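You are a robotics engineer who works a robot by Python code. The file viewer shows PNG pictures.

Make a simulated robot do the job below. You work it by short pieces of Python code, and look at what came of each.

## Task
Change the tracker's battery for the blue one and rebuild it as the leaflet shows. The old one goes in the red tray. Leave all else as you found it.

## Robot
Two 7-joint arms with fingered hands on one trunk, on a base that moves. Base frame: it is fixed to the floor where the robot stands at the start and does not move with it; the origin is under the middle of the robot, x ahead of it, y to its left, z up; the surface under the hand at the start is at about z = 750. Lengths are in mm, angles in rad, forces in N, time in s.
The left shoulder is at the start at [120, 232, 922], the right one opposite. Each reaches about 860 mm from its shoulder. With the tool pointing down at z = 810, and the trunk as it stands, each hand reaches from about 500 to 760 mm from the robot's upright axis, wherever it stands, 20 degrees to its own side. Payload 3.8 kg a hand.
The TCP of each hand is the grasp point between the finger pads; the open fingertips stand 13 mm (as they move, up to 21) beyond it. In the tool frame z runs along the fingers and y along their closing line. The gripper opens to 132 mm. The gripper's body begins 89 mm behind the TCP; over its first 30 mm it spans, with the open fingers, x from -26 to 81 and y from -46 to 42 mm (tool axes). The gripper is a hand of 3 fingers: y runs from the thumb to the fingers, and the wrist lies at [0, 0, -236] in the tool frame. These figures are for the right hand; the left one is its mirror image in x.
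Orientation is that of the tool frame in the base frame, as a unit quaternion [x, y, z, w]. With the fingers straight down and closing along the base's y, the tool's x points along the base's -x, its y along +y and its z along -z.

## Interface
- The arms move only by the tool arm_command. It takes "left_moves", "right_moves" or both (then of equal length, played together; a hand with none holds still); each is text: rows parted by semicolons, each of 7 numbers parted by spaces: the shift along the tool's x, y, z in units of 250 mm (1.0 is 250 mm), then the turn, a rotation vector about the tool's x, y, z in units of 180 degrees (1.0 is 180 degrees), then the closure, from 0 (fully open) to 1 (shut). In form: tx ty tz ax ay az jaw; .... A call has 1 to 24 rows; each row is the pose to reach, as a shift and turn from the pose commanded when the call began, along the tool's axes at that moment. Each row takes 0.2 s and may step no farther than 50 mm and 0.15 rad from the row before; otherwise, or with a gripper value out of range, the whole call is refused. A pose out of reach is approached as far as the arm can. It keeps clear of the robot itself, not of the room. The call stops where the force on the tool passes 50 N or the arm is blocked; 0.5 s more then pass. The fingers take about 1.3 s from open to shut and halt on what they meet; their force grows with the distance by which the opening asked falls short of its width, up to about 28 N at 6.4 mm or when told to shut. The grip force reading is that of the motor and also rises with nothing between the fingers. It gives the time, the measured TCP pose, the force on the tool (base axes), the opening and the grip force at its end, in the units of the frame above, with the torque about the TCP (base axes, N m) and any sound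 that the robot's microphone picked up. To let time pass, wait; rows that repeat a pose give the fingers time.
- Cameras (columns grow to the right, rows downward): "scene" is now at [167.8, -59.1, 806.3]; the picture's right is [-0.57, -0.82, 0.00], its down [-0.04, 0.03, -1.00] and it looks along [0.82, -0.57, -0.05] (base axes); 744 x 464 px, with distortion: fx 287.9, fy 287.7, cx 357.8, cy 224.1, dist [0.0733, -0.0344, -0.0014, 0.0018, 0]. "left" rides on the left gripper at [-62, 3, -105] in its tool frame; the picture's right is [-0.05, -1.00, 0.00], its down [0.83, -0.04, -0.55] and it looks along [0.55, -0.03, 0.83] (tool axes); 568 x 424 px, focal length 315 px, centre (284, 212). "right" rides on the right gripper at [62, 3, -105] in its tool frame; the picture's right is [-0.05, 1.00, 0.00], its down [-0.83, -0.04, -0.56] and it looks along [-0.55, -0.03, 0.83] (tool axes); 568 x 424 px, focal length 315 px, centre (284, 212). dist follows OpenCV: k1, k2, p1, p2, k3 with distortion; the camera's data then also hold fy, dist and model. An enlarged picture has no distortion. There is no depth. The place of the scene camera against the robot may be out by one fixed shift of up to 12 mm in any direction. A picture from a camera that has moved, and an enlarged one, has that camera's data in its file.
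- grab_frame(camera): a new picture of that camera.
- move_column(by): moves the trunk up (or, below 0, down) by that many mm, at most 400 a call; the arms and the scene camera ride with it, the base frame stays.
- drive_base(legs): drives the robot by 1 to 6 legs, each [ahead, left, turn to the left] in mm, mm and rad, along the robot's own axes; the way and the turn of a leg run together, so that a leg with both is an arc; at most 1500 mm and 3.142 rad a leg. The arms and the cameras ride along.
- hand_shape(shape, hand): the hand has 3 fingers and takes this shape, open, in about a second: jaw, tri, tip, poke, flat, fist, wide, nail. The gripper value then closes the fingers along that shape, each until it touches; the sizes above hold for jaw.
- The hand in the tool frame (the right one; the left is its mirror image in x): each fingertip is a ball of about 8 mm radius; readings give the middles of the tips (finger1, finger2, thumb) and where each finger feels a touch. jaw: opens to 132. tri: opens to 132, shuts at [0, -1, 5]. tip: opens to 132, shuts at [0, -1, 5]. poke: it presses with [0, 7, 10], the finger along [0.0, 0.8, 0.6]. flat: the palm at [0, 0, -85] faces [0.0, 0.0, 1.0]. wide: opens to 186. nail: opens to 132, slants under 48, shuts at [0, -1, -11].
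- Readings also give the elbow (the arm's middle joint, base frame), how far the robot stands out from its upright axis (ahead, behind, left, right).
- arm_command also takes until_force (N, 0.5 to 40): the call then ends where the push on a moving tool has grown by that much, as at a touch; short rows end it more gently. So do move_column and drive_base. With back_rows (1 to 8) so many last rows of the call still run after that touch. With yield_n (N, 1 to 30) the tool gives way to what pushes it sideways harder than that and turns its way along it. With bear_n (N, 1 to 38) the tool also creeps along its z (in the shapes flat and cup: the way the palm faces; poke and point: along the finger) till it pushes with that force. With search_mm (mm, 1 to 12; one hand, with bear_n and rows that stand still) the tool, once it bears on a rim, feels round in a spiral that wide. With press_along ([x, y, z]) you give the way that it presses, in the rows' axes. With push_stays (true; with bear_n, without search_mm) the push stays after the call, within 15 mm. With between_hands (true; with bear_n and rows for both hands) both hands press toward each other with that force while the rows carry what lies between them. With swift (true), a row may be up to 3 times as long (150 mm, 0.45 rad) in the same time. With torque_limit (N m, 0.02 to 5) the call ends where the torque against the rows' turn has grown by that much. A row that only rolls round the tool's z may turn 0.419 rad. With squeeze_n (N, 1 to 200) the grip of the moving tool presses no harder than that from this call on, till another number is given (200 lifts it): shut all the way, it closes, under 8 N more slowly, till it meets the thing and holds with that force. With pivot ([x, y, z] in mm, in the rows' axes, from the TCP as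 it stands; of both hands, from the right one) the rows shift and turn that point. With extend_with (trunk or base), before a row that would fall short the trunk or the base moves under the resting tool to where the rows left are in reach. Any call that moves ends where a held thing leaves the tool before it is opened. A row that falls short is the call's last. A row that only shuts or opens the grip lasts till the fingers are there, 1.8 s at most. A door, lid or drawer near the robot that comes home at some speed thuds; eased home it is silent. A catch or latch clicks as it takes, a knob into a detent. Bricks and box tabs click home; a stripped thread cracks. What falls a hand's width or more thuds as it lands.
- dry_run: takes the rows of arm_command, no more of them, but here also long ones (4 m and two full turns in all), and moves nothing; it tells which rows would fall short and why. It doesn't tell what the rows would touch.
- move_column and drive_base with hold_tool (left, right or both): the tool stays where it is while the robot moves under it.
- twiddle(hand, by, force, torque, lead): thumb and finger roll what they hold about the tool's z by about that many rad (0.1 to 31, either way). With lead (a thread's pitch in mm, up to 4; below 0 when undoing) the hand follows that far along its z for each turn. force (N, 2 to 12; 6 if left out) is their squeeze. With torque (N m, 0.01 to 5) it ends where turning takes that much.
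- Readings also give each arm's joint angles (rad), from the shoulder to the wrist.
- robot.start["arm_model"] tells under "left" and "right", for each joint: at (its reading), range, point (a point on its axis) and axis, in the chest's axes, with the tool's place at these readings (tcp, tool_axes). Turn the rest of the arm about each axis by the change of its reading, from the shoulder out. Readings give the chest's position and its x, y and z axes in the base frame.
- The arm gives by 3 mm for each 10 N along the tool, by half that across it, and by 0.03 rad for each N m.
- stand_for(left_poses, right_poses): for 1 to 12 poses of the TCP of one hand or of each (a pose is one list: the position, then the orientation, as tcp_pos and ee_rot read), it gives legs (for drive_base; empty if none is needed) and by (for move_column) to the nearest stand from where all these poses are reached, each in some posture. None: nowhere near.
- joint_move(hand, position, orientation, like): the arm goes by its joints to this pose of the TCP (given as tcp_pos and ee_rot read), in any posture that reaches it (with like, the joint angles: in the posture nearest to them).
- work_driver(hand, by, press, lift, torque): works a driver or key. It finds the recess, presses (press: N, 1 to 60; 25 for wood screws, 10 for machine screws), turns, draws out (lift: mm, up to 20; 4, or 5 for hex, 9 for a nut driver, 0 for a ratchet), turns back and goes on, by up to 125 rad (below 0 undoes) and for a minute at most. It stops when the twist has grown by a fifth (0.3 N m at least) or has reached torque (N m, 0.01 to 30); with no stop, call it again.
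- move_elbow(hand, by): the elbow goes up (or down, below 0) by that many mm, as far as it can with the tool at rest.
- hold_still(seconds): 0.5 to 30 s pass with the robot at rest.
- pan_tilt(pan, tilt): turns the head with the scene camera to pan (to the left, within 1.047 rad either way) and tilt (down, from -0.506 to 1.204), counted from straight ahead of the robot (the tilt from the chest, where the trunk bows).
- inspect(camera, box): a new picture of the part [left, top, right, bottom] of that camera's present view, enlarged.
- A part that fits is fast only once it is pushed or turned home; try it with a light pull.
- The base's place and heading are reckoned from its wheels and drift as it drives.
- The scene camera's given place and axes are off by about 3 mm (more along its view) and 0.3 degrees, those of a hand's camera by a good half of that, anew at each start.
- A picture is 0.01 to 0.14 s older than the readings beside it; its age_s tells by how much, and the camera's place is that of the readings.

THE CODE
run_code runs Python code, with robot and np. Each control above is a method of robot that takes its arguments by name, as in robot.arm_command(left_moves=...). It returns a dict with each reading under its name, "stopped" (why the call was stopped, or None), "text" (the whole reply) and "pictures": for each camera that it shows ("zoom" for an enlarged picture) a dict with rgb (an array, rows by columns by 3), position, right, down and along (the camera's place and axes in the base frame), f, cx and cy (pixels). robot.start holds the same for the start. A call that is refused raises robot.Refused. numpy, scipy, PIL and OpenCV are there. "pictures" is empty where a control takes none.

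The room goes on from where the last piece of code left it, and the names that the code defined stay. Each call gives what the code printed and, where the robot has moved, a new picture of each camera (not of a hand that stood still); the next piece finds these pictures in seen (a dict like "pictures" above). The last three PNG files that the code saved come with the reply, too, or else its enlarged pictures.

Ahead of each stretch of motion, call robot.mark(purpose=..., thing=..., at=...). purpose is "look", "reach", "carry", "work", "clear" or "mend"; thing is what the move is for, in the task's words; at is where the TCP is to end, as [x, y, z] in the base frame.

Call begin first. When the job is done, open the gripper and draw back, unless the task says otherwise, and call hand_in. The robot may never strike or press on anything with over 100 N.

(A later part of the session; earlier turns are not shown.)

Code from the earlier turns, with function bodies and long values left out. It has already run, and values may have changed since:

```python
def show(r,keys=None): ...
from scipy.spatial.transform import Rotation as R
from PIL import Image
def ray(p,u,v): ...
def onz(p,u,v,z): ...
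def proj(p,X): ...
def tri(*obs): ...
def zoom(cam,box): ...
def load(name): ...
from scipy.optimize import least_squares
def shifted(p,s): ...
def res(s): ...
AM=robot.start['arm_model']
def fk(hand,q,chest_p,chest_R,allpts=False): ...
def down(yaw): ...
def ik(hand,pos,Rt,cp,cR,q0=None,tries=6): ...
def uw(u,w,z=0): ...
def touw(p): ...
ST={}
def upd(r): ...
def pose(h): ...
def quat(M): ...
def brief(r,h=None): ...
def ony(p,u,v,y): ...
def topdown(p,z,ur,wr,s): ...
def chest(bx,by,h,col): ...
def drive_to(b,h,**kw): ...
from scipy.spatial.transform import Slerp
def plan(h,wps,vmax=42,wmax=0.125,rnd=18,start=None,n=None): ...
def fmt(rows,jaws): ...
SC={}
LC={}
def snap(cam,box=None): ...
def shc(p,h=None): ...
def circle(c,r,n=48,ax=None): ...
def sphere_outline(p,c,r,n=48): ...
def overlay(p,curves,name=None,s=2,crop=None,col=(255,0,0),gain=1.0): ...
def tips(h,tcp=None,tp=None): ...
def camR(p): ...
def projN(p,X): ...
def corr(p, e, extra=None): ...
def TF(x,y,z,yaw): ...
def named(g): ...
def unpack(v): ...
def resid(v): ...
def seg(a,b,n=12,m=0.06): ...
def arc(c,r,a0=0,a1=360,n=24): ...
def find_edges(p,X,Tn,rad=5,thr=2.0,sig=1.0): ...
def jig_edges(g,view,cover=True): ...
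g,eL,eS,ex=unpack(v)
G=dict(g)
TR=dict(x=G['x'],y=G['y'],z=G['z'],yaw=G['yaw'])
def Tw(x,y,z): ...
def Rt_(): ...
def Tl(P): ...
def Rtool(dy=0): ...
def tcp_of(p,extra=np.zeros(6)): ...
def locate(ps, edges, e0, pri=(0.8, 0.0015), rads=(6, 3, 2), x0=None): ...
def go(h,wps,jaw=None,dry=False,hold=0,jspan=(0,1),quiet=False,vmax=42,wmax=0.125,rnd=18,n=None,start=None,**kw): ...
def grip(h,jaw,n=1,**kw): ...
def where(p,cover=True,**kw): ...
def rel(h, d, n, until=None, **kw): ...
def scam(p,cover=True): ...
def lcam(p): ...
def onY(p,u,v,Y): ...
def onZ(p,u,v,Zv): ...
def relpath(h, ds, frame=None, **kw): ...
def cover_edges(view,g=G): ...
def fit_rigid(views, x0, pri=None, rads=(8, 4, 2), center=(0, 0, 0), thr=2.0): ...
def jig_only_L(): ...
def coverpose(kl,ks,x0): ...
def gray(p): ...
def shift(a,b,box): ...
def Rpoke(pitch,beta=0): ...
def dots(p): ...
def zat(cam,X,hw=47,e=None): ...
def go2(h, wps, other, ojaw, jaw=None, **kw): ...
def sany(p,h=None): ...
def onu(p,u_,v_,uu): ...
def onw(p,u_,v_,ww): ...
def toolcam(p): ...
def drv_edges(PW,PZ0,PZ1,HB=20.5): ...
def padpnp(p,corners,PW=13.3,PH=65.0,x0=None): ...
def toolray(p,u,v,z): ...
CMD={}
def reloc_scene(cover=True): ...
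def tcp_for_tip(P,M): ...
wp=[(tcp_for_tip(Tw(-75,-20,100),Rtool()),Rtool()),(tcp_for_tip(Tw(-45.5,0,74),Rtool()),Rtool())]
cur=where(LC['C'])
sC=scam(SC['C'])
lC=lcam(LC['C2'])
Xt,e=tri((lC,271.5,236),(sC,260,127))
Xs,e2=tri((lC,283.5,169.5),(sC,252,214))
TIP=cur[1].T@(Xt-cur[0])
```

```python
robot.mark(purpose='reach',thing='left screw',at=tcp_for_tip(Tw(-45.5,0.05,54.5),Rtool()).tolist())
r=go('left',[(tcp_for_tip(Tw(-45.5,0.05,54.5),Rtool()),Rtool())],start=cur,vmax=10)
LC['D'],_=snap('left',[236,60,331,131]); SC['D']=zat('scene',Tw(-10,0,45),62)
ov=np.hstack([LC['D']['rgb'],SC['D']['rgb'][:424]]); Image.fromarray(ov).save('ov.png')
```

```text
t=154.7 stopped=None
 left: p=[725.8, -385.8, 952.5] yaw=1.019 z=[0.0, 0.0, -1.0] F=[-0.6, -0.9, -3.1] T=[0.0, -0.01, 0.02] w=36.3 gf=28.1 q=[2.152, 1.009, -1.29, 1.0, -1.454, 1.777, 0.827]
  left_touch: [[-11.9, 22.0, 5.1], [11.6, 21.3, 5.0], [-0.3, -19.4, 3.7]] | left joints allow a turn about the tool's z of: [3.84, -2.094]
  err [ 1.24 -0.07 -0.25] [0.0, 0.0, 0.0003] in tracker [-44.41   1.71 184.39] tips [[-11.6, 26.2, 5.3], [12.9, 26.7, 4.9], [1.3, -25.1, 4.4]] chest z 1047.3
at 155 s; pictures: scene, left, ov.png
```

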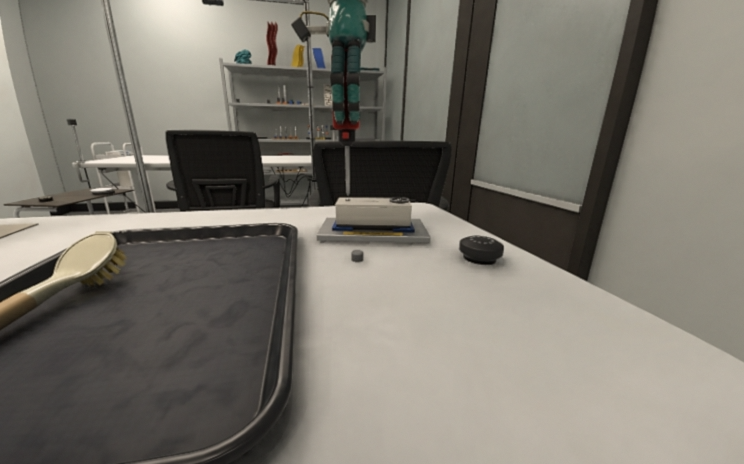

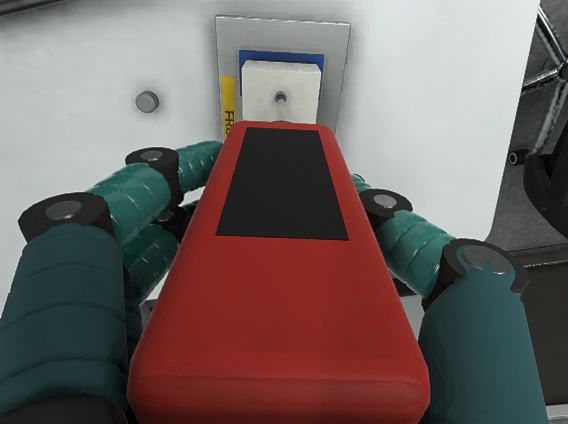

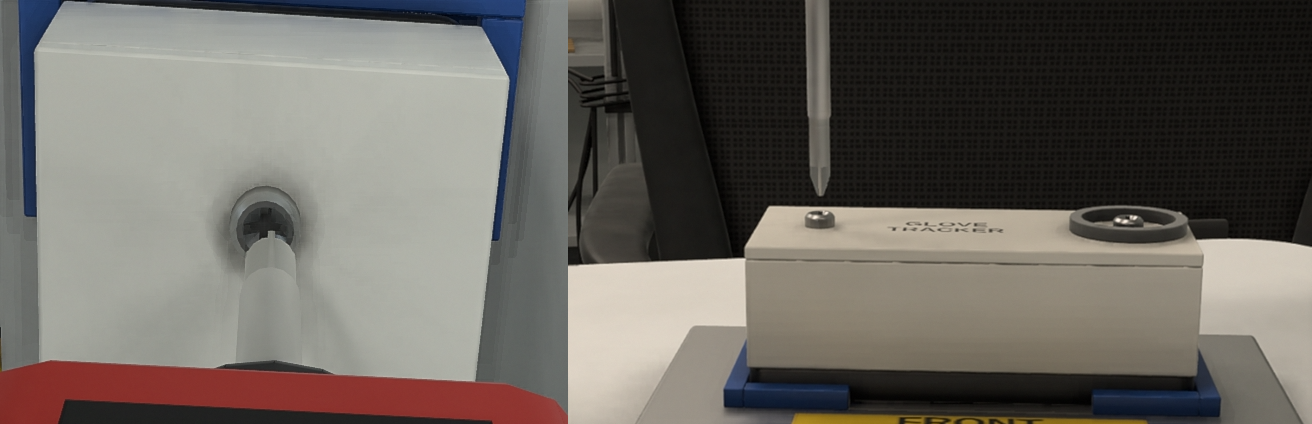

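```python
robot.mark(purpose='work',thing='left screw: undo',at=pose('left')[0].tolist())
r=upd(robot.work_driver(hand='left',by=-100,press=11,lift=4)); CMD['left']=None; brief(r,'left'); print(Tl(pose('left')[0])); print({k:v for k,v in r.items() if k not in ST or not k.startswith(('left','right','chest','text','pictures'))})
LC['E'],_=snap('left',[236,60,331,131]); SC['E']=zat('scene',Tw(-10,0,45),62)
ov=np.hstack([LC['E']['rgb'],SC['E']['rgb'][:424]]); Image.fromarray(ov).save('ov.png')
```

```text
t=177.9 stopped=it comes no further out
 left: p=[731.2, -383.7, 944.7] yaw=1.027 z=[-0.021, -0.007, -1.0] F=[-0.8, -0.4, -1.8] T=[0.03, 0.09, 0.0] w=36.4 gf=28.1 q=[2.131, 1.016, -1.279, 0.991, -1.449, 1.765, 0.817]
  left_touch: [[-11.7, 22.7, 4.7], [10.8, 22.1, 4.4], [-0.1, -19.9, 3.6]] | turned: 0.0 | stopped: it comes no further out
[-49.03   5.21 176.59]
{'stopped': 'it comes no further out', 'text': 't: 177.9\nleft_tcp_pos: [731.2, -383.7, 944.7]\nleft_ee_rot: [-0.491, 0.871, 0.002, -0.011]\nleft_wrist_force: [-0.8, -0.4, -1.8]\nleft_ft_torque: [0.03, 0.09, 0.0]\nleft_grip_width: 36.4\nleft_finger_force: 28.1\nleft_shape: jaw\nleft_fingertips: [[-11.7, 28.2, 5.1], [12.9, 26.7, 4.9], [1.3, -25.1, 4.4]]\nleft_touch: [[-11.7, 22.7, 4.7], [10.8, 22.1, 4.4], [-0.1, -19.9, 3.6]]\nleft_joint angles: [2.131, 1.016, -1.279, 0.991, -1.449, 1.765, 0.817]\nleft_elbow: [644.1, -107.7, 1121.0]\nright_tcp_pos: [168.6, -549.7, 924.3]\nright_ee_rot: [-0.329, 0.941, -0.069, 0.039]\nright_wrist_force: [0.0, -0.7, 0.0]\nright_ft_torque: [-0.03, 0.02, 0.03]\nright_grip_width: 65.4\nright_finger_force: 0.1\nright_shape: jaw\nright_fingertips: [[12.0, 41.9, 6.2], [-12.2, 41.7, 4.6], [-0.5, -40.9, 5.0]]\nright_joint angles: [1.597, 1.66, -0.707, 2.25, -1.37, 1.618, 1.061]\nright_elbow: [-153.0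, -548.8, 1103.7]\ntrunk travel left (down, up): [-348.0, 133.0]\nrobot x, y, heading: [113.9, -40.3, -0.894]\nstands out: [718.0, 280.0, 436.0, 593.0]\nchest position: [145.1, -79.8, 1047.3]\nchest axes: [[0.5497, -0.6778, -0.4882], [0.7766, 0.63, -0.0001], [0.3076, -0.3791, 0.8727]]\nhead pan, tilt: [0.389, 0.3]\nturned: 0.0\nstopped: it comes no further out', 't': 177.9, 'trunk travel left (down, up)': [-348.0, 133.0], 'robot x, y, heading': [113.9, -40.3, -0.894], 'stands out': [718.0, 280.0, 436.0, 593.0], 'head pan, tilt': [0.389, 0.3], 'turned': 0.0, 'pictures': {}}
at 178 s; pictures: scene, left, ov.png
```

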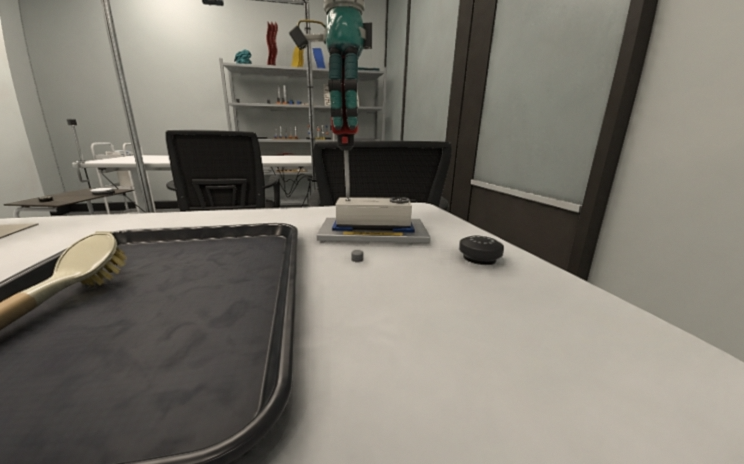

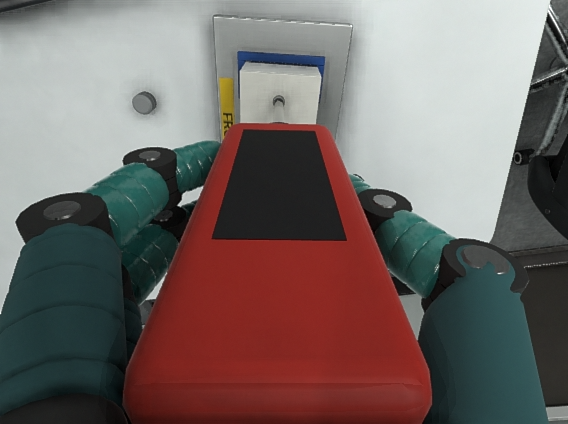

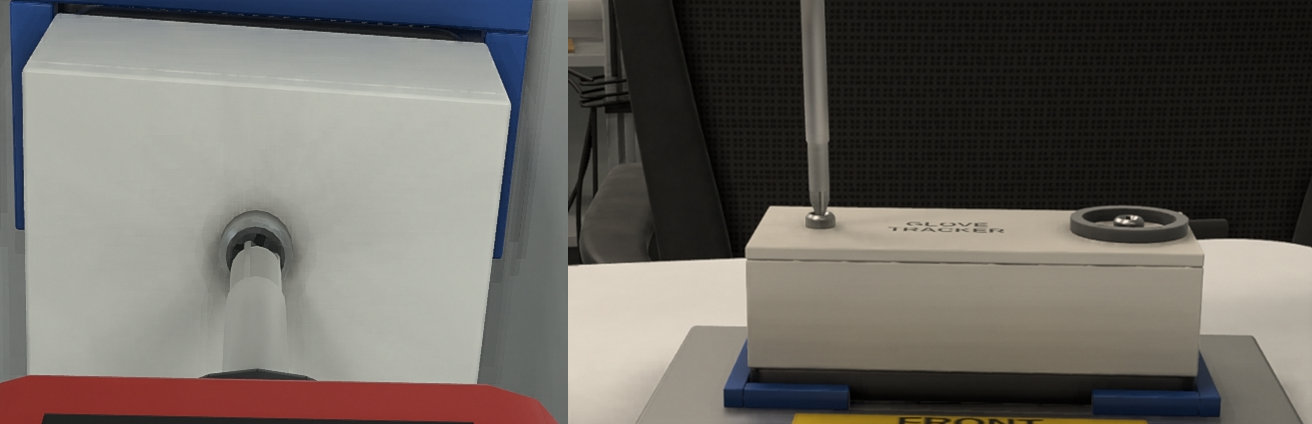

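```python
robot.mark(purpose='clear',thing='bit off the left screw',at=Tw(-44,0,194).tolist())
p,M=pose('left')
r=go('left',[(p+[0,0,6],M),(Tw(-44,0.5,194),Rtool())],vmax=8,rnd=2)
LC['F'],_=snap('left',[200,0,380,135]); cur=where(LC['F'])
SC['F']=zat('scene',Tw(-45,-20,150),62)
b45=np.radians(45)
zt=np.array([-np.sin(b45),np.cos(b45),0]); yt=np.array([np.cos(b45),np.sin(b45),0]); RB=Rt_()@np.stack([np.cross(yt,zt),yt,zt],1)
THUMB=np.array([-0.3,-41,4.8])
def tcp_thumb(P): return P-RB@THUMB
slb=Slerp([0,1],R.from_matrix([pose('right')[1],RB]))
wpB=[(Tw(290,-280,165),slb(0.35).as_matrix()),(Tw(110,-130,165),slb(0.9).as_matrix()),(tcp_thumb(Tw(-30,-75,164)),RB),(tcp_thumb(Tw(-44,-62,164)),RB)]
print(np.linalg.norm(R.from_matrix(pose('right')[1].T@RB).as_rotvec()))
go('right',wpB,dry=True,rnd=30,vmax=46,wmax=0.135)
```

```text
t=179.2 stopped=None
 left: p=[723.6, -386.0, 963.4] yaw=1.015 z=[0.004, -0.003, -1.0] F=[0.0, 0.5, -2.7] T=[-0.01, 0.03, 0.02] w=36.4 gf=27.7 q=[2.168, 1.009, -1.281, 1.002, -1.459, 1.794, 0.833]
  left_touch: [[-12.1, 22.7, 5.1], [11.9, 21.8, 5.5], [-0.7, -19.3, 3.7]] | left joints allow a turn about the tool's z of: [3.84, -2.094]
  err [-0.96 -0.48  1.29] [-0.0025, -0.0037, -0.0042] in tracker [-43.09  -0.06 195.29] tips [[-11.7, 28.2, 5.1], [12.9, 26.7, 4.9], [1.3, -25.1, 4.4]] chest z 1047.3
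PnP tcp [-42.32  -0.91 194.71] rot [0.0079, 0.001, -0.0007] | cam-read [-43.98   0.26 195.86] | read [-43.09  -0.06 195.29] | n 110 rms 0.61
2.728391308716219
Traceback (most recent call last):
  File "code82", line 13, in <module>
    go('right',wpB,dry=True,rnd=30,vmax=46,wmax=0.135)
    ~~^^^^^^^^^^^^^^^^^^^^^^^^^^^^^^^^^^^^^^^^^^^^^^^^
  File "code29", line 27, in go
    if len(rows)>24: raise Exception(f'{len(rows)} rows')
                     ^^^^^^^^^^^^^^^^^^^^^^^^^^^^^^^^^^^^
Exception: 25 rows
at 179 s; pictures: scene, left, 243_zoom.png, 245_zoom.png
```

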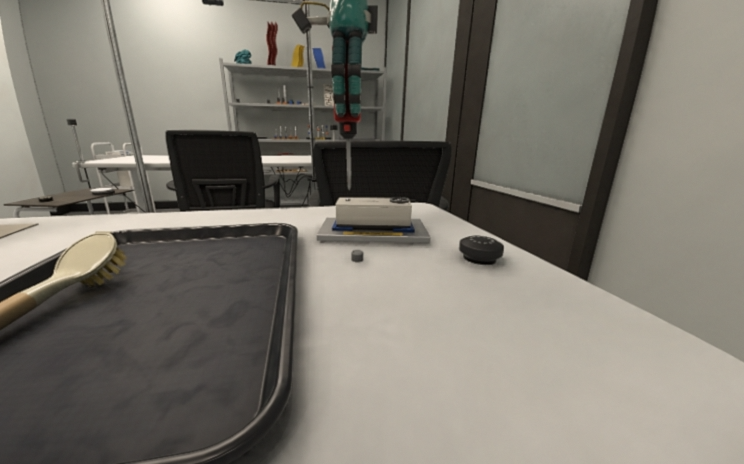

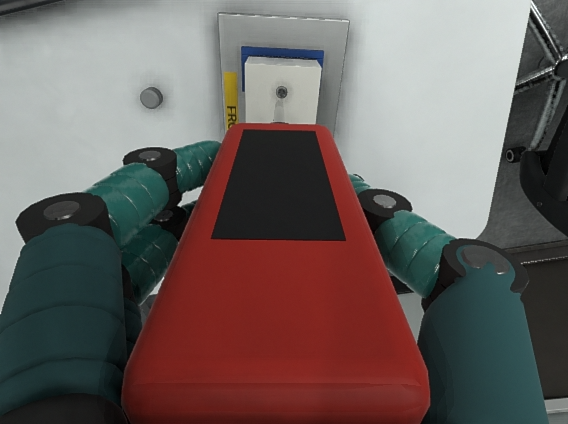

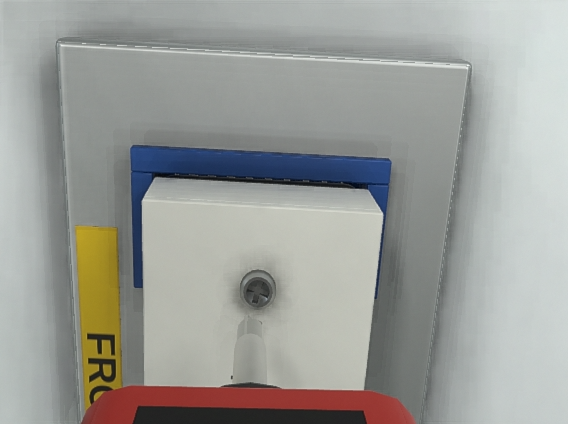

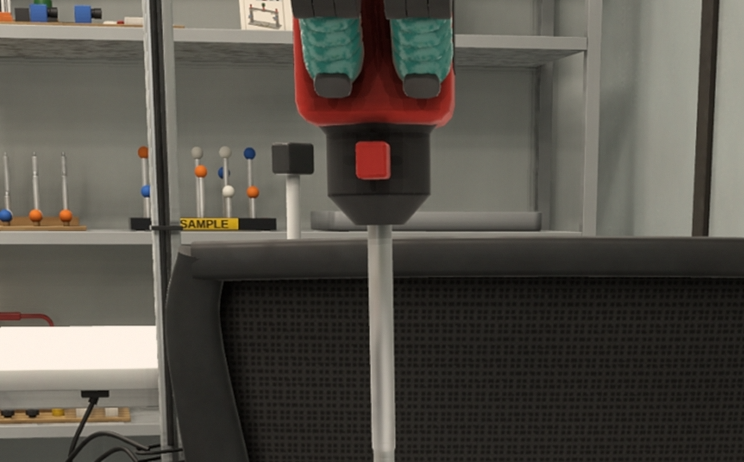

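```python
sF=corr(SC['F'],eS); BAR=onY(sF,372,160,-32.5); print('bar end',BAR,'in tool',cur[1].T@(Tw(*BAR)-cur[0]))
RA=Rpoke(0.0,np.radians(-15)); THUMB=np.array([-0.3,-41,4.8])
def tcp_thumb(P): return P-RA@THUMB
slb=Slerp([0,1],R.from_matrix([pose('right')[1],RA]))
wpB=[(Tw(300,-300,150),slb(0.2).as_matrix()),(Tw(110,-160,130),slb(0.75).as_matrix()),(tcp_thumb(Tw(-30,-90,BAR[2]-1)),RA),(tcp_thumb(Tw(BAR[0],-56,BAR[2]-1)),RA)]
go('right',wpB,dry=True,rnd=30)
```

```text
bar end [-42.92 -32.5  167.08] in tool [-0.55 31.81 27.38]
18 rows right hand would fall short: row 11, 12, 13, 14, 15, 16, 17, 18 (row 11: joint 5 at its end (1 is at the shoulder); short by 7.0 mm and 0.017 rad; another posture of the arm reaches the last pose; with extend_with the robot looks for a place from which the rows are in reach)
right fingertips at the last pose, as now bent (base frame): [[674.0, -370.0, 852.0], [679.0, -346.0, 852.0], [676.0, -358.0, 934.0]]
at 179 s; pictures: scene
```

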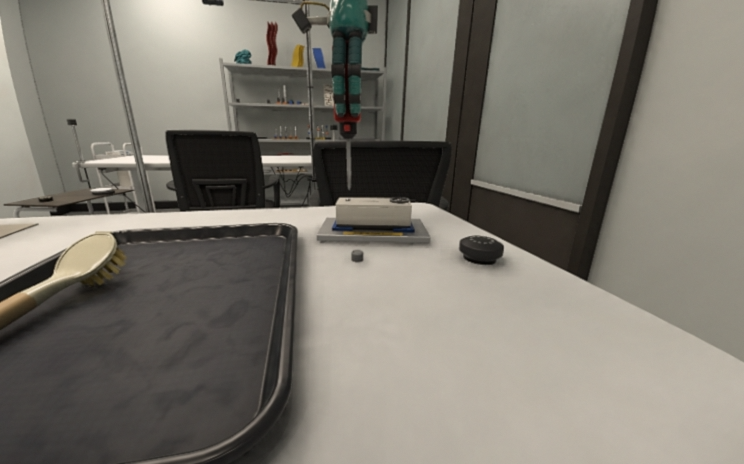

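```python
def barpath(pitch,beta,roll=0):
    RA=Rpoke(np.radians(pitch),np.radians(beta))@R.from_euler('z',np.radians(roll)).as_matrix()
    f_=lambda P:P-RA@THUMB
    slb=Slerp([0,1],R.from_matrix([pose('right')[1],RA]))
    return RA,[(Tw(300,-300,155),slb(0.2).as_matrix()),(Tw(110,-160,140),slb(0.75).as_matrix()),(f_(Tw(-25,-90,BAR[2]-1)),RA),(f_(Tw(BAR[0],-56,BAR[2]-1)),RA)]
for a in [(12,-15),(12,-30),(20,-15),(20,-30),(0,-35)]:
    RA,wpB=barpath(*a); print(a); go('right',wpB+[(wpB[-1][0]+Rt_()@[0,32,0],RA)],dry=True,rnd=30)
```

```text
(12, -15)
17 rows right hand would fall short: row 12, 13, 14, 15, 16, 17 (row 12: joint 5 at its end (1 is at the shoulder); short by 6.0 mm and 0.017 rad; another posture of the arm reaches the last pose; with extend_with the robot looks for a place from which the rows are in reach)
right fingertips at the last pose, as now bent (base frame): [[684.0, -382.0, 853.0], [690.0, -358.0, 853.0], [703.0, -375.0, 934.0]]
(12, -30)
18 rows right hand would fall short: row 14, 15, 16, 17, 18 (row 14: joint 5 at its end (1 is at the shoulder); short by 25.0 mm and 0.07 rad; another posture of the arm reaches the last pose; with extend_with the robot looks for a place from which the rows are in reach)
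right fingertips at the last pose, as now bent (base frame): [[687.0, -386.0, 853.0], [687.0, -362.0, 853.0], [703.0, -375.0, 933.0]]
(20, -15)
17 rows every row is in reach
right fingertips at the last pose, as now bent (base frame): [[674.0, -378.0, 856.0], [680.0, -355.0, 856.0], [703.0, -375.0, 933.0]]
(20, -30)
17 rows every row is in reach
right fingertips at the last pose, as now bent (base frame): [[676.0, -386.0, 856.0], [676.0, -362.0, 856.0], [703.0, -375.0, 933.0]]
(0, -35)
19 rows every row is in reach
right fingertips at the last pose, as now bent (base frame): [[705.0, -387.0, 851.0], [703.0, -363.0, 851.0], [703.0, -375.0, 933.0]]
at 179 s; pictures: scene
```

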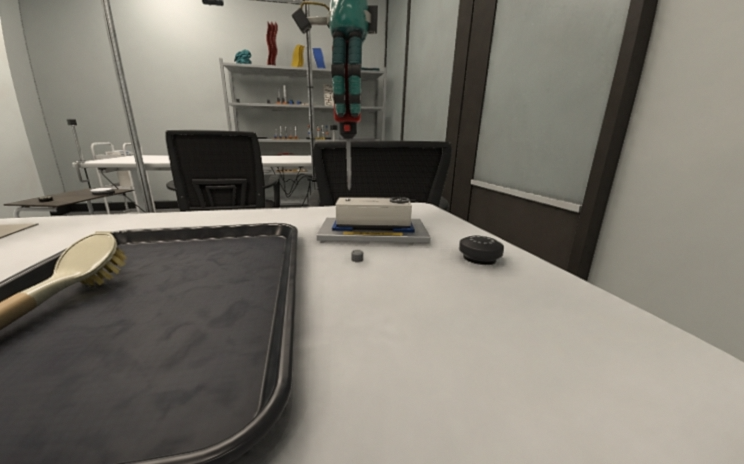

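```python
RA,wpB=barpath(0,-35)
robot.mark(purpose='reach',thing="driver's direction bar",at=wpB[-1][0].tolist())
r=go('right',wpB,rnd=30); print([Tl(t) for t in tips('right')],ST['right_elbow'])
SC['G']=zat('scene',Tw(-45,-20,150),62); RC={}; RC['G']=zat('right',Tw(*BAR),95)
```

```text
t=183.1 stopped=stopped in row 17 (right hand): the arm was blocked; the commanded pose is now the measured one
 right: p=[628.1, -367.1, 893.3] yaw=1.252 z=[0.999, 0.033, -0.043] F=[-0.5, 0.7, 0.2] T=[0.04, 0.01, 0.0] w=65.5 gf=0.2 q=[1.11, 0.182, -0.595, 1.747, -2.838, 0.565, 0.201]
  left_touch: [[-11.8, 22.3, 4.8], [11.0, 22.0, 5.0], [-0.5, -19.2, 3.9]] | right joints allow a turn about the tool's z of: [1.396, -3.142] | the right forearm leant on something, up to 28 N | stops so far: 1 | stopped in row 17 (right hand): the arm was blocked; the commanded pose is now the measured one
  err [-43.    -9.69   0.11] [0.0137, 0.0434, -0.0262] in tracker [ -9.13 -91.3  125.19] tips [[12.0, 41.9, 6.2], [-12.2, 41.7, 4.6], [-0.8, -42.5, 5.4]] chest z 1047.3
[array([ -2.1 , -81.37,  82.88]), array([-21.41, -96.04,  83.52]), array([-13.22, -85.36, 167.42])] [120.0, -400.9, 779.2]
at 183 s; pictures: scene, right, 257_zoom.png, 259_zoom.png
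```

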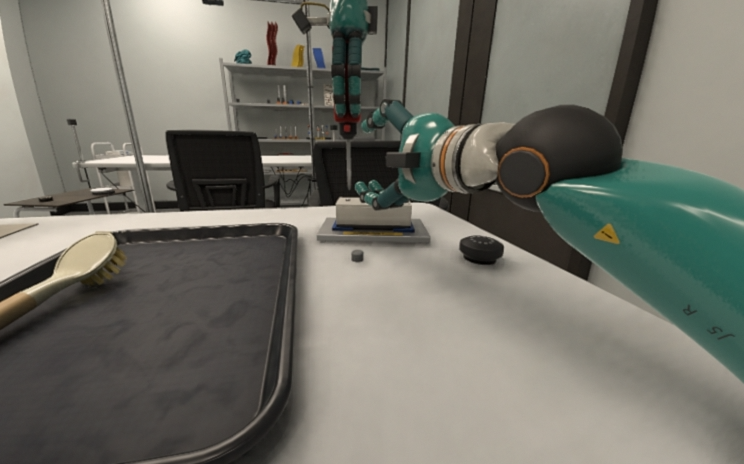

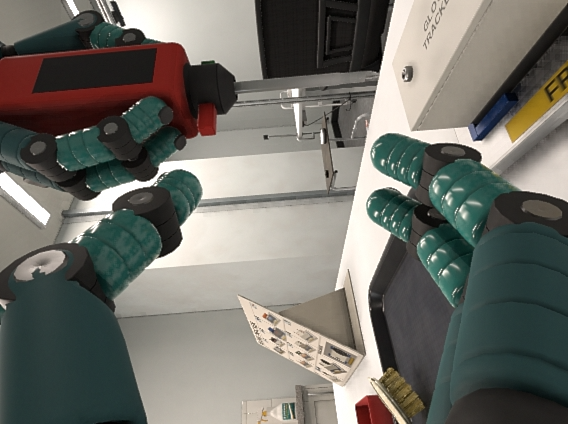

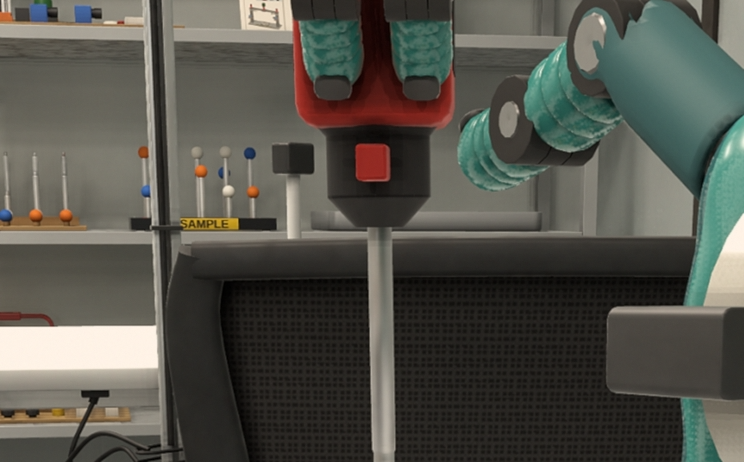

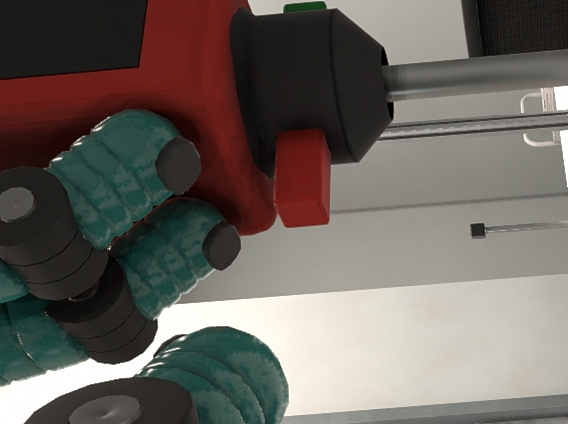

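```python
def chestnow(): return np.array(ST['chest position']),np.array(ST['chest axes']).T
cp,cR=chestnow(); q0=np.array(ST['right_joint angles'])
def ik_el(hand,pos,Rt,q0,zel):
    m=AM[hand]; lo,hi=np.array(m['range']).T; cp,cR=chestnow()
    def rs(q):
        p,Rr,P_=fk(hand,q,cp,cR,True); return np.r_[p-pos,200*R.from_matrix(Rr@Rt.T).as_rotvec(),0.05*(P_[3][2]-zel)]
    f=least_squares(rs,np.clip(q0,lo+1e-3,hi-1e-3),bounds=(lo,hi)); return f.x,np.linalg.norm(f.fun[:6]),fk(hand,f.x,cp,cR,True)[2][3]
def table_gap(P):
    u,w,z=touw(P); d=np.array([max(-402-u,0),max(280-w,0),max(z-753,0)]); return np.linalg.norm(d)
def arm_gap(hand,q):
    cp,cR=chestnow(); p,Rr,P_=fk(hand,q,cp,cR,True)
    return min(table_gap(P_[3]+(P_[5]-P_[3])*t) for t in np.linspace(0,1,11)),p,P_[3]
RA=Rpoke(np.radians(24),np.radians(-35)); THUMB=np.array([-0.3,-63,4.5]); ZB=BAR[2]+40
tgt=Tw(-15,-95,ZB-1)-RA@THUMB
q1,e,el=ik_el('right',tgt,RA,np.array([1.9,0.4,-1.4,1.6,-2.2,0.8,1.0]),1050); print(q1,e,el)
q2,e,el=ik_el('right',Tw(BAR[0],-24,ZB-1)-RA@THUMB,RA,q1,1050); print(q2,e,el)
for t in np.linspace(0,1,9):
    gq,p,el=arm_gap('right',q0+(q1-q0)*t); print(round(t,2),round(gq),Tl(p),el)
```

```text
[ 1.98  0.72 -1.41  1.91 -2.66  0.71  1.24] 7.047543545467499e-13 [ 143.39 -550.71 1050.  ]
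[ 2.03  0.55 -1.42  1.56 -2.52  0.56  1.09] 6.756161292546709e-13 [ 191.54 -519.76 1050.  ]
0.0 42 [ -7.95 -92.48 124.52] [ 119.14 -401.39  779.86]
0.12 56 [ -36.22 -104.13  143.  ] [ 131.34 -430.48  804.89]
0.25 81 [ -56.81 -115.97  152.85] [ 141.7  -457.04  833.57]
0.38 113 [ -68.81 -125.9   155.96] [ 149.75 -480.76  865.43]
0.5 149 [ -71.76 -132.44  154.59] [ 155.1  -501.41  899.9 ]
0.62 188 [ -65.63 -134.81  151.17] [ 157.37 -518.8   936.31]
0.75 224 [ -50.75 -132.93  148.04] [ 156.3  -532.81  973.98]
0.88 249 [ -27.8  -127.36  147.24] [ 151.67 -543.43 1012.13]
1.0 262 [   2.3  -119.19  150.35] [ 143.39 -550.71 1050.  ]
at 183 s; pictures: none, as the robot has not moved
```

```python
RA=Rpoke(np.radians(26),np.radians(-50)); BARt=np.array([-0.55,31.8,27.4])
RLb=Rtool(0.55); PLb=Tw(-40,-10,234); bar=PLb+RLb@BARt; dpush=-RLb[:,1]; print(Tl(bar))
tgt=bar-dpush*70-RA@THUMB
q1,e,el=ik_el('right',tgt,RA,q1,1050); print(q1,e,el)
q2,e,el=ik_el('right',bar-RA@THUMB,RA,q1,1050); print(q2,e,el)
for t in np.linspace(0,1,7):
    gq,p,el=arm_gap('right',q0+(q1-q0)*t); print(round(t,2),round(gq),Tl(p),el)
robot.mark(purpose='mend',thing='right forearm off the table',at=tgt.tolist())
r=upd(robot.joint_move(hand='right',position=tgt.tolist(),orientation=quat(RA),like=q1.tolist())); brief(r,'right'); CMD['right']=(tgt,RA); print(ST['right_elbow'])
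robot.mark(purpose='carry',thing="driver's bar toward the right thumb",at=PLb.tolist())
r=go('left',[(PLb,RLb)],start=cur)
go('right',[(bar-dpush*22-RA@THUMB,RA)],dry=True)
```

```text
[-23.85 -37.4  206.6 ]
[ 1.94  0.86 -1.35  1.79 -1.95  0.39  0.4 ] 5.642587533467794e-13 [ 102.76 -568.61 1050.  ]
[ 2.    0.66 -1.38  1.48 -1.68  0.37  0.13] 4.750407913788613e-13 [ 163.03 -539.52 1050.  ]
0.0 42 [ -7.95 -92.48 124.52] [ 119.14 -401.39  779.86]
0.17 64 [ -40.01 -108.23  141.24] [ 128.96 -444.29  813.86]
0.33 103 [ -55.56 -122.1   145.33] [ 135.05 -482.12  854.66]
0.5 154 [ -53.99 -130.25  142.86] [ 136.23 -513.95  900.69]
0.67 204 [ -36.34 -131.34  140.  ] [ 131.58 -539.13  950.03]
0.83 245 [  -4.95 -126.19  141.89] [ 120.5  -557.35 1000.56]
1.0 271 [  37.19 -117.2   151.95] [ 102.76 -568.61 1050.  ]
t=184.1 stopped=stopped (right hand): the arm was blocked; the commanded pose is now the measured one
 right: p=[628.5, -355.7, 897.4] yaw=1.738 z=[0.996, 0.074, -0.046] F=[0.2, -0.1, 0.4] T=[0.01, 0.01, -0.03] w=65.5 gf=0.1 q=[1.138, 0.197, -0.62, 1.751, -2.801, 0.565, 0.188]
  left_touch: [[-12.3, 23.3, 4.5], [11.5, 22.2, 5.2], [0.0, -19.4, 3.1]] | the right forearm leant on something, up to 14 N | stops so far: 2 | stopped (right hand): the arm was blocked; the commanded pose is now the measured one
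[121.5, -409.1, 782.7]
t=186.0 stopped=None
 left: p=[714.2, -382.4, 1002.6] yaw=1.568 z=[0.001, -0.001, -1.0] F=[0.0, -0.3, -2.7] T=[-0.01, 0.0, 0.0] w=36.4 gf=27.6 q=[2.241, 0.997, -1.281, 0.962, -1.44, 1.866, 1.381]
  left_touch: [[-11.6, 23.2, 5.0], [10.5, 21.6, 5.5], [-0.3, -19.8, 4.1]] | left joints allow a turn about the tool's z of: [4.363, -1.571] | the right forearm leant on something, up to 6 N | stops so far: 2
  err [0.68 1.02 0.49] [-0.0014, -0.0014, -0.0012] in tracker [-41.23  -9.95 234.49] tips [[-11.7, 28.2, 5.1], [12.9, 26.7, 4.9], [1.3, -25.1, 4.4]] chest z 1047.3
4 rows every row is in reach
right fingertips at the last pose, as now bent (base frame): [[676.0, -379.0, 875.0], [673.0, -356.0, 875.0], [677.0, -367.0, 958.0]]
at 186 s; pictures: scene, right, left
```

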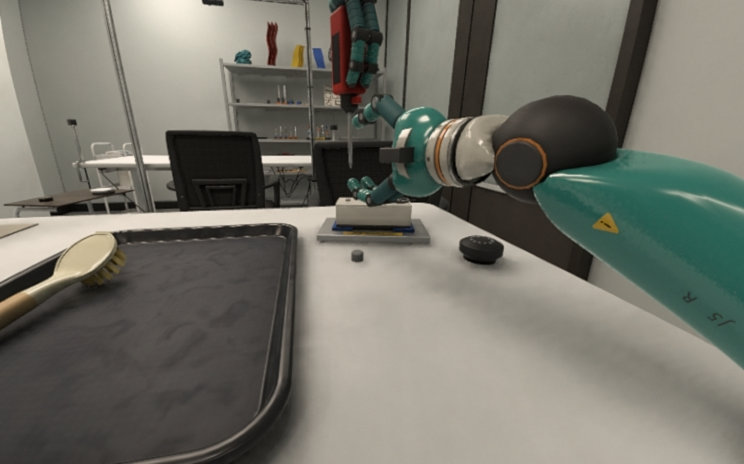

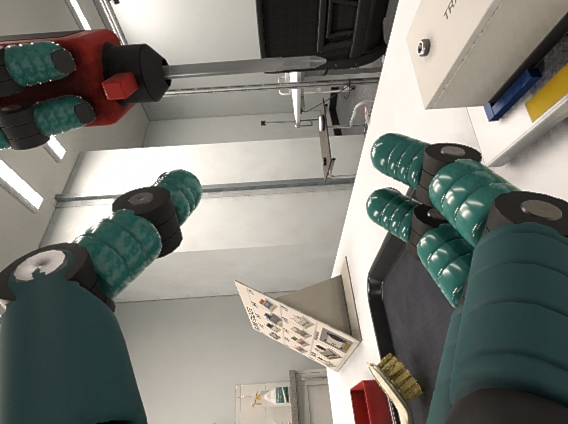

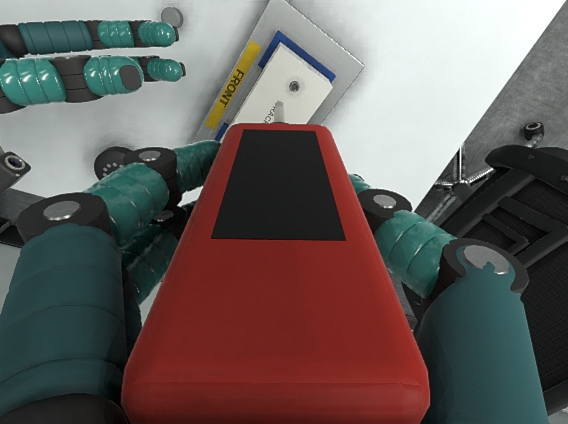

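```python
CMD['right']=None
cp,cR=chestnow(); q0=np.array(ST['right_joint angles'])
def pts_arm(q):
    p,Rr,P_=fk('right',q,cp,cR,True); return np.array([P_[3]+(P_[5]-P_[3])*t for t in (0,0.15,0.3,0.5)]+[P_[3]+(P_[1]-P_[3])*0.15]),p,Rr
A0,_,_=pts_arm(q0); print([touw(a) for a in A0],[round(table_gap(a),1) for a in A0])
for j in range(4):
    dq=np.zeros(7); dq[j]=0.02; A1,_,_=pts_arm(q0+dq); print('j',j+1,[np.round(touw(b)-touw(a),1).tolist() for a,b in zip(A0[:3],A1[:3])])
for dq in [np.array([0.05,0.55,-0.3,0.4,0.3,0,0]),np.array([0.15,0.7,-0.35,0.45,0.4,0,0.1])]:
    print(dq)
    for t in (0.05,0.1,0.25,0.5,0.75,1):
        A1,p,Rr=pts_arm(q0+dq*t); print(' ',t,[round(table_gap(a),1) for a in A1],touw(A1[0]),'tcp',Tl(p))
```

```text
[array([-349.7 ,  244.12,  785.84]), array([-331.88,  280.88,  804.37]), array([-314.06,  317.64,  822.9 ]), array([-290.3 ,  366.65,  847.6 ]), array([-335.2 ,  217.41,  823.72])] [np.float64(48.6), np.float64(51.4), np.float64(69.9), np.float64(94.6), np.float64(94.4)]
j 1 [[-1.1, 5.2, 4.2], [-0.8, 4.8, 4.7], [-0.5, 4.4, 5.2]]
j 2 [[-6.0, -2.1, 0.9], [-6.1, -1.8, 0.5], [-6.3, -1.6, 0.0]]
j 3 [[-0.5, 0.1, 0.3], [-1.3, 0.3, 0.7], [-2.1, 0.4, 1.1]]
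j 4 [[0.0, 0.0, 0.0], [0.3, -0.5, 0.7], [0.5, -1.0, 1.4]]
[ 0.05  0.55 -0.3   0.4   0.3   0.    0.  ]
  0.05 [np.float64(51.4), np.float64(52.8), np.float64(71.1), np.float64(95.6), np.float64(96.8)] [-357.75  241.78  787.41] tcp [ -18.08 -103.21  130.48]
  0.1 [np.float64(54.4), np.float64(54.5), np.float64(72.5), np.float64(96.7), np.float64(99.3)] [-365.74  239.33  789.17] tcp [ -16.76 -108.8   129.7 ]
  0.25 [np.float64(64.7), np.float64(61.3), np.float64(77.1), np.float64(100.2), np.float64(107.9)] [-389.25  231.31  795.53] tcp [ -12.91 -126.66  125.42]
  0.5 [np.float64(89.1), np.float64(77.9), np.float64(86.8), np.float64(106.9), np.float64(125.6)] [-426.59  215.79  809.66] tcp [  -5.7  -159.7   112.41]
  0.75 [np.float64(126.0), np.float64(104.8), np.float64(100.6), np.float64(115.2), np.float64(150.1)] [-461.02  197.69  827.95] tcp [   4.12 -196.43   93.53]
  1 [np.float64(167.5), np.float64(140.4), np.float64(124.0), np.float64(125.2), np.float64(181.4)] [-491.89  177.18  850.03] tcp [  17.78 -236.53   71.07]
[ 0.15  0.7  -0.35  0.45  0.4   0.    0.1 ]
  0.05 [np.float64(52.0), np.float64(54.2), np.float64(72.5), np.float64(97.0), np.float64(97.4)] [-360.23  242.27  788.8 ] tcp [ -17.26 -103.32  131.73]
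  0.1 [np.float64(55.7), np.float64(57.3), np.float64(75.3), np.float64(99.4), np.float64(100.6)] [-370.64  240.24  792.07] tcp [ -15.1  -109.07  132.06]
  0.25 [np.float64(69.1), np.float64(68.8), np.float64(84.7), np.float64(107.4), np.float64(112.1)] [-401.06  233.07  803.72] tcp [  -8.46 -127.63  130.25]
  0.5 [np.float64(108.7), np.float64(96.6), np.float64(103.9), np.float64(122.6), np.float64(138.1)] [-448.3   217.36  828.84] tcp [   4.99 -162.18  118.89]
  0.75 [np.float64(161.6), np.float64(140.3), np.float64(131.4), np.float64(140.1), np.float64(176.7)] [-489.9   196.84  860.11] tcp [  23.83 -200.44   99.76]
  1 [np.float64(217.5), np.float64(190.2), np.float64(170.5), np.float64(160.9), np.float64(221.9)] [-524.55  171.56  896.22] tcp [  49.19 -241.99   76.81]
at 186 s; pictures: none, as the robot has not moved
```

```python
dq=np.array([0.14,0.45,-0.2,0.2,0.3,-0.15,0]); qa=q0+dq
for t in (0.05,0.1,0.25,0.5,0.75,1):
    A1,p,Rr=pts_arm(q0+dq*t); print(' ',t,[round(float(table_gap(a)),1) for a in A1],touw(A1[0]),'tcp',Tl(p))
for t in (0.25,0.5,0.75,1):
    A1,p_,_=pts_arm(qa+(q1-qa)*t); print(' then',t,[round(float(table_gap(a)),1) for a in A1],'tcp',Tl(p_))
A1,p,Rr=pts_arm(qa)
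if Tl(p)[2]>105:
    r=upd(robot.joint_move(hand='right',position=p.tolist(),orientation=quat(Rr),like=qa.tolist())); brief(r,'right'); print(ST['right_elbow'])
```

```text
0.05 [50.7, 53.5, 71.9, 96.3, 96.3] [-356.64  243.54  788.18] tcp [ -17.67 -100.08  132.74]
  0.1 [52.9, 55.8, 73.9, 98.1, 98.2] [-363.52  242.87  790.65] tcp [ -15.9  -102.42  134.43]
  0.25 [60.6, 63.4, 80.7, 104.0, 104.9] [-383.85  240.43  798.91] tcp [ -10.44 -109.86  138.68]
  0.5 [78.3, 78.7, 93.9, 114.9, 118.9] [-416.42  234.74  815.28] tcp [  -0.59 -123.36  143.26]
  0.75 [107.2, 99.2, 109.1, 127.4, 137.1] [-446.95  226.89  834.61] tcp [  10.72 -137.82  145.11]
  1 [141.6, 127.3, 127.8, 141.2, 161.5] [-475.04  216.75  856.51] tcp [  23.91 -152.87  144.87]
 then 0.25 [176.0, 166.2, 165.7, 173.1, 188.2] tcp [   5.69 -152.17  141.83]
 then 0.5 [220.0, 210.7, 206.4, 207.5, 224.3] tcp [   3.01 -146.21  139.27]
 then 0.75 [267.5, 256.6, 249.1, 244.5, 264.9] tcp [  14.32 -134.32  141.5 ]
 then 1 [315.5, 303.2, 293.3, 284.1, 306.9] tcp [  37.46 -117.51  152.16]
t=187.6 stopped=None
 right: p=[558.2, -361.8, 913.2] yaw=2.990 z=[0.962, 0.263, -0.077] F=[0.6, -0.3, 0.0] T=[-0.03, -0.02, 0.0] w=65.5 gf=0.0 q=[1.29, 0.658, -0.838, 1.953, -2.532, 0.401, 0.23]
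  left_touch: [[-11.7, 23.4, 5.0], [11.3, 22.6, 4.8], [0.5, -20.0, 3.9]] | the right forearm leant on something, up to 5 N | stops so far: 2
[55.5, -522.2, 862.0]
at 188 s; pictures: scene, right
```

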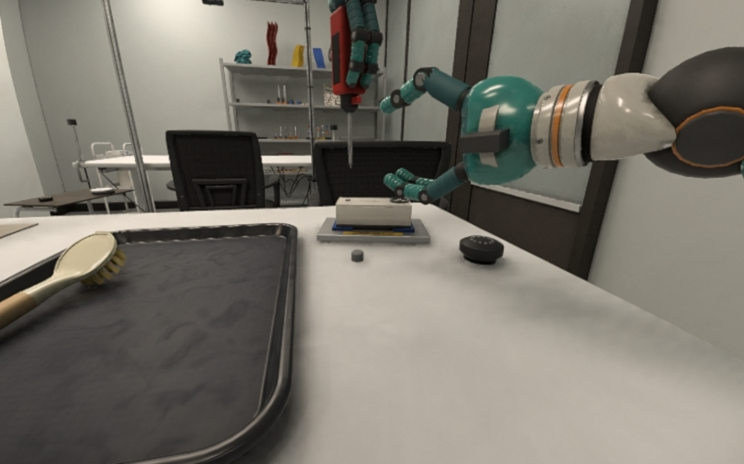

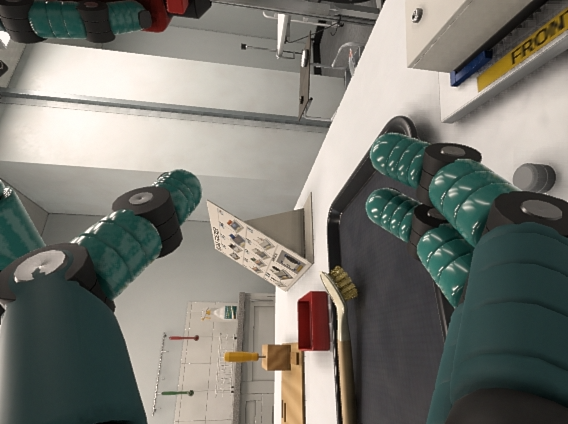

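```python
robot.mark(purpose='reach',thing="driver's direction bar",at=(bar-dpush*22-RA@THUMB).tolist())
r=upd(robot.joint_move(hand='right',position=tgt.tolist(),orientation=quat(RA),like=q1.tolist())); brief(r,'right'); CMD['right']=(tgt,RA); print(ST['right_elbow'])
if r['stopped'] is None:
    r=go('right',[(bar-dpush*24-RA@THUMB,RA)],jaw=0.17,jspan=(0,0.5),vmax=12); print(ST['right_elbow'],[Tl(t) for t in tips('right')],Tl(bar))
SC['H']=zat('scene',bar,62); RC['H']=zat('right',bar,95)
```

```text
t=189.4 stopped=None
 right: p=[582.8, -393.7, 919.5] yaw=1.894 z=[0.853, 0.28, -0.44] F=[0.6, 0.3, -0.6] T=[0.0, 0.01, 0.03] w=65.5 gf=0.0 q=[1.925, 0.852, -1.328, 1.787, -1.953, 0.417, 0.396]
  left_touch: [[-12.4, 23.4, 4.9], [11.5, 21.6, 5.4], [0.4, -19.7, 3.7]] | stops so far: 2
[102.2, -567.5, 1047.6]
t=191.1 stopped=None
 right: p=[627.4, -394.7, 919.9] yaw=1.899 z=[0.854, 0.279, -0.439] F=[-0.4, -0.7, 0.5] T=[0.01, 0.03, -0.01] w=108.0 gf=0.0 q=[1.991, 0.73, -1.381, 1.597, -1.801, 0.375, 0.262]
  left_touch: [[-11.8, 22.5, 4.9], [11.3, 22.0, 5.4], [0.5, -19.8, 4.3]] | right joints allow a turn about the tool's z of: [3.665, -4.538] | stops so far: 2
  err [-0.37 -1.65 -0.16] [-0.0047, -0.0009, -0.0024] in tracker [ 14.74 -77.43 151.79] tips [[12.2, 63.0, 5.1], [-12.2, 62.6, 6.4], [-0.2, -64.4, 4.8]] chest z 1045.6
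[145.3, -552.0, 1050.5] [array([ 40.42, -82.76,  93.  ]), array([  23.66, -100.55,   92.67]), array([-10.46, -56.78, 207.54])] [-23.85 -37.4  206.6 ]
at 191 s; pictures: scene, right, 270_zoom.png, 272_zoom.png
```

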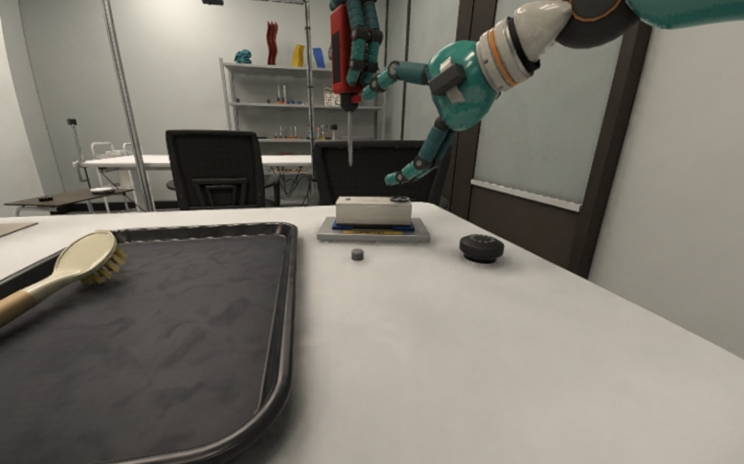

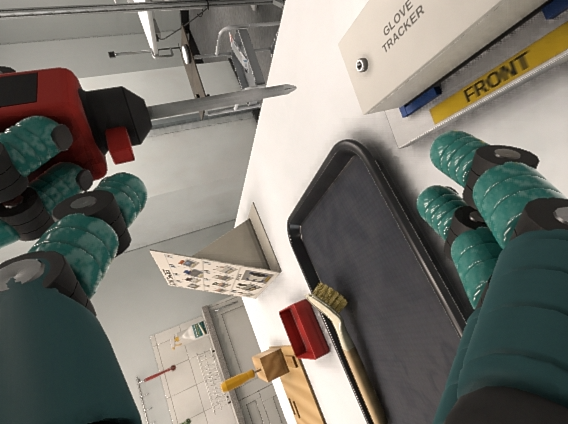

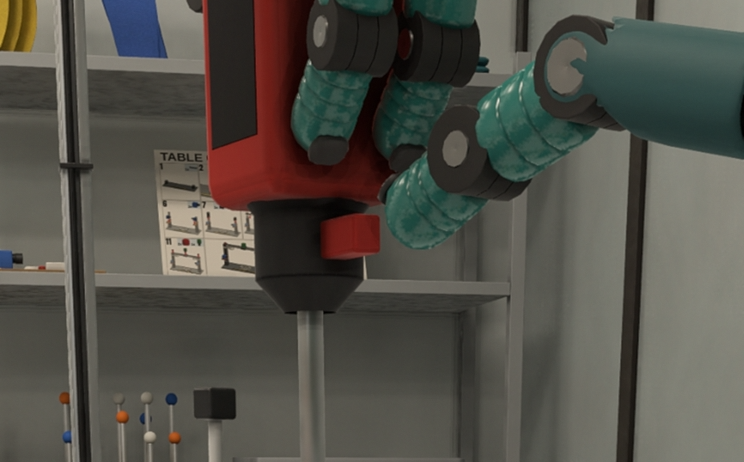

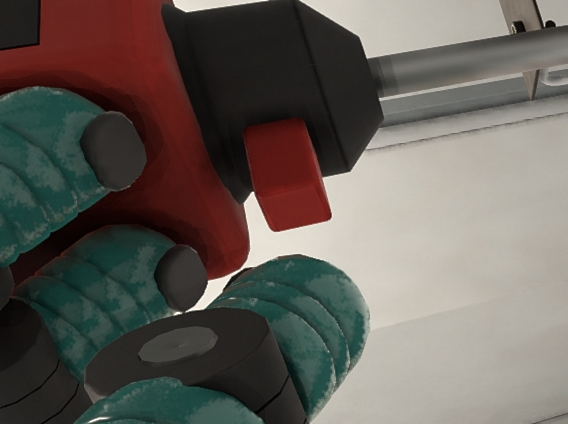

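```python
sH=corr(SC['H'],eS); b_=onY(sH,365,234,-37.6); t_=onY(sH,415,221,-56.8); print(b_,t_)
dl=Rt_().T@dpush; off=(b_-t_); lat=off-dl*(off@dl); print('gap',off@dl,'lateral',lat)
lat=lat+[0,0,-1.0]
robot.mark(purpose='work',thing="driver's direction bar: push red end in",at=(bar-RA@THUMB+dpush*3).tolist())
steps=[lat*min(1,s/12)+dl*s for s in [4,8,12,14.5,16.5,18.5,20.5,22.5,24,25.5,27,28.5,30]]
r=relpath('right',steps,until_force=7); print(ST['left_wrist_force'])
SC['I']=zat('scene',bar,62); RC['I']=zat('right',bar,95)
```

```text
[-24.87 -37.6  205.54] [-12.11 -56.8  206.2 ]
gap 23.04015142895955 lateral [-0.72 -0.44 -0.65]
t=194.4 stopped=stopped in row 13 (right hand): the force on the tool changed by as much as was asked; the commanded pose now lies on the row's line, as far along as the tool got
 right: p=[653.4, -392.3, 918.0] yaw=1.910 z=[0.856, 0.285, -0.432] F=[0.3, -0.1, -0.2] T=[0.01, -0.03, 0.02] w=109.2 gf=0.2 q=[1.997, 0.646, -1.374, 1.464, -1.677, 0.367, 0.113]
  left_touch: [[-12.5, 22.5, 3.9], [11.5, 22.6, 4.2], [-1.0, -20.0, 3.4]] | right joints allow a turn about the tool's z of: [3.665, -3.142] | heard: click | stops so far: 2 | stopped in row 13 (right hand): the force on the tool changed by as much as was asked; the commanded pose now lies on the row's line, as far along as the tool got
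  in tracker [ -0.93 -56.54 149.89]
[-0.2, 0.1, -3.1]
at 194 s; pictures: scene, right, 276_zoom.png, 278_zoom.png
```

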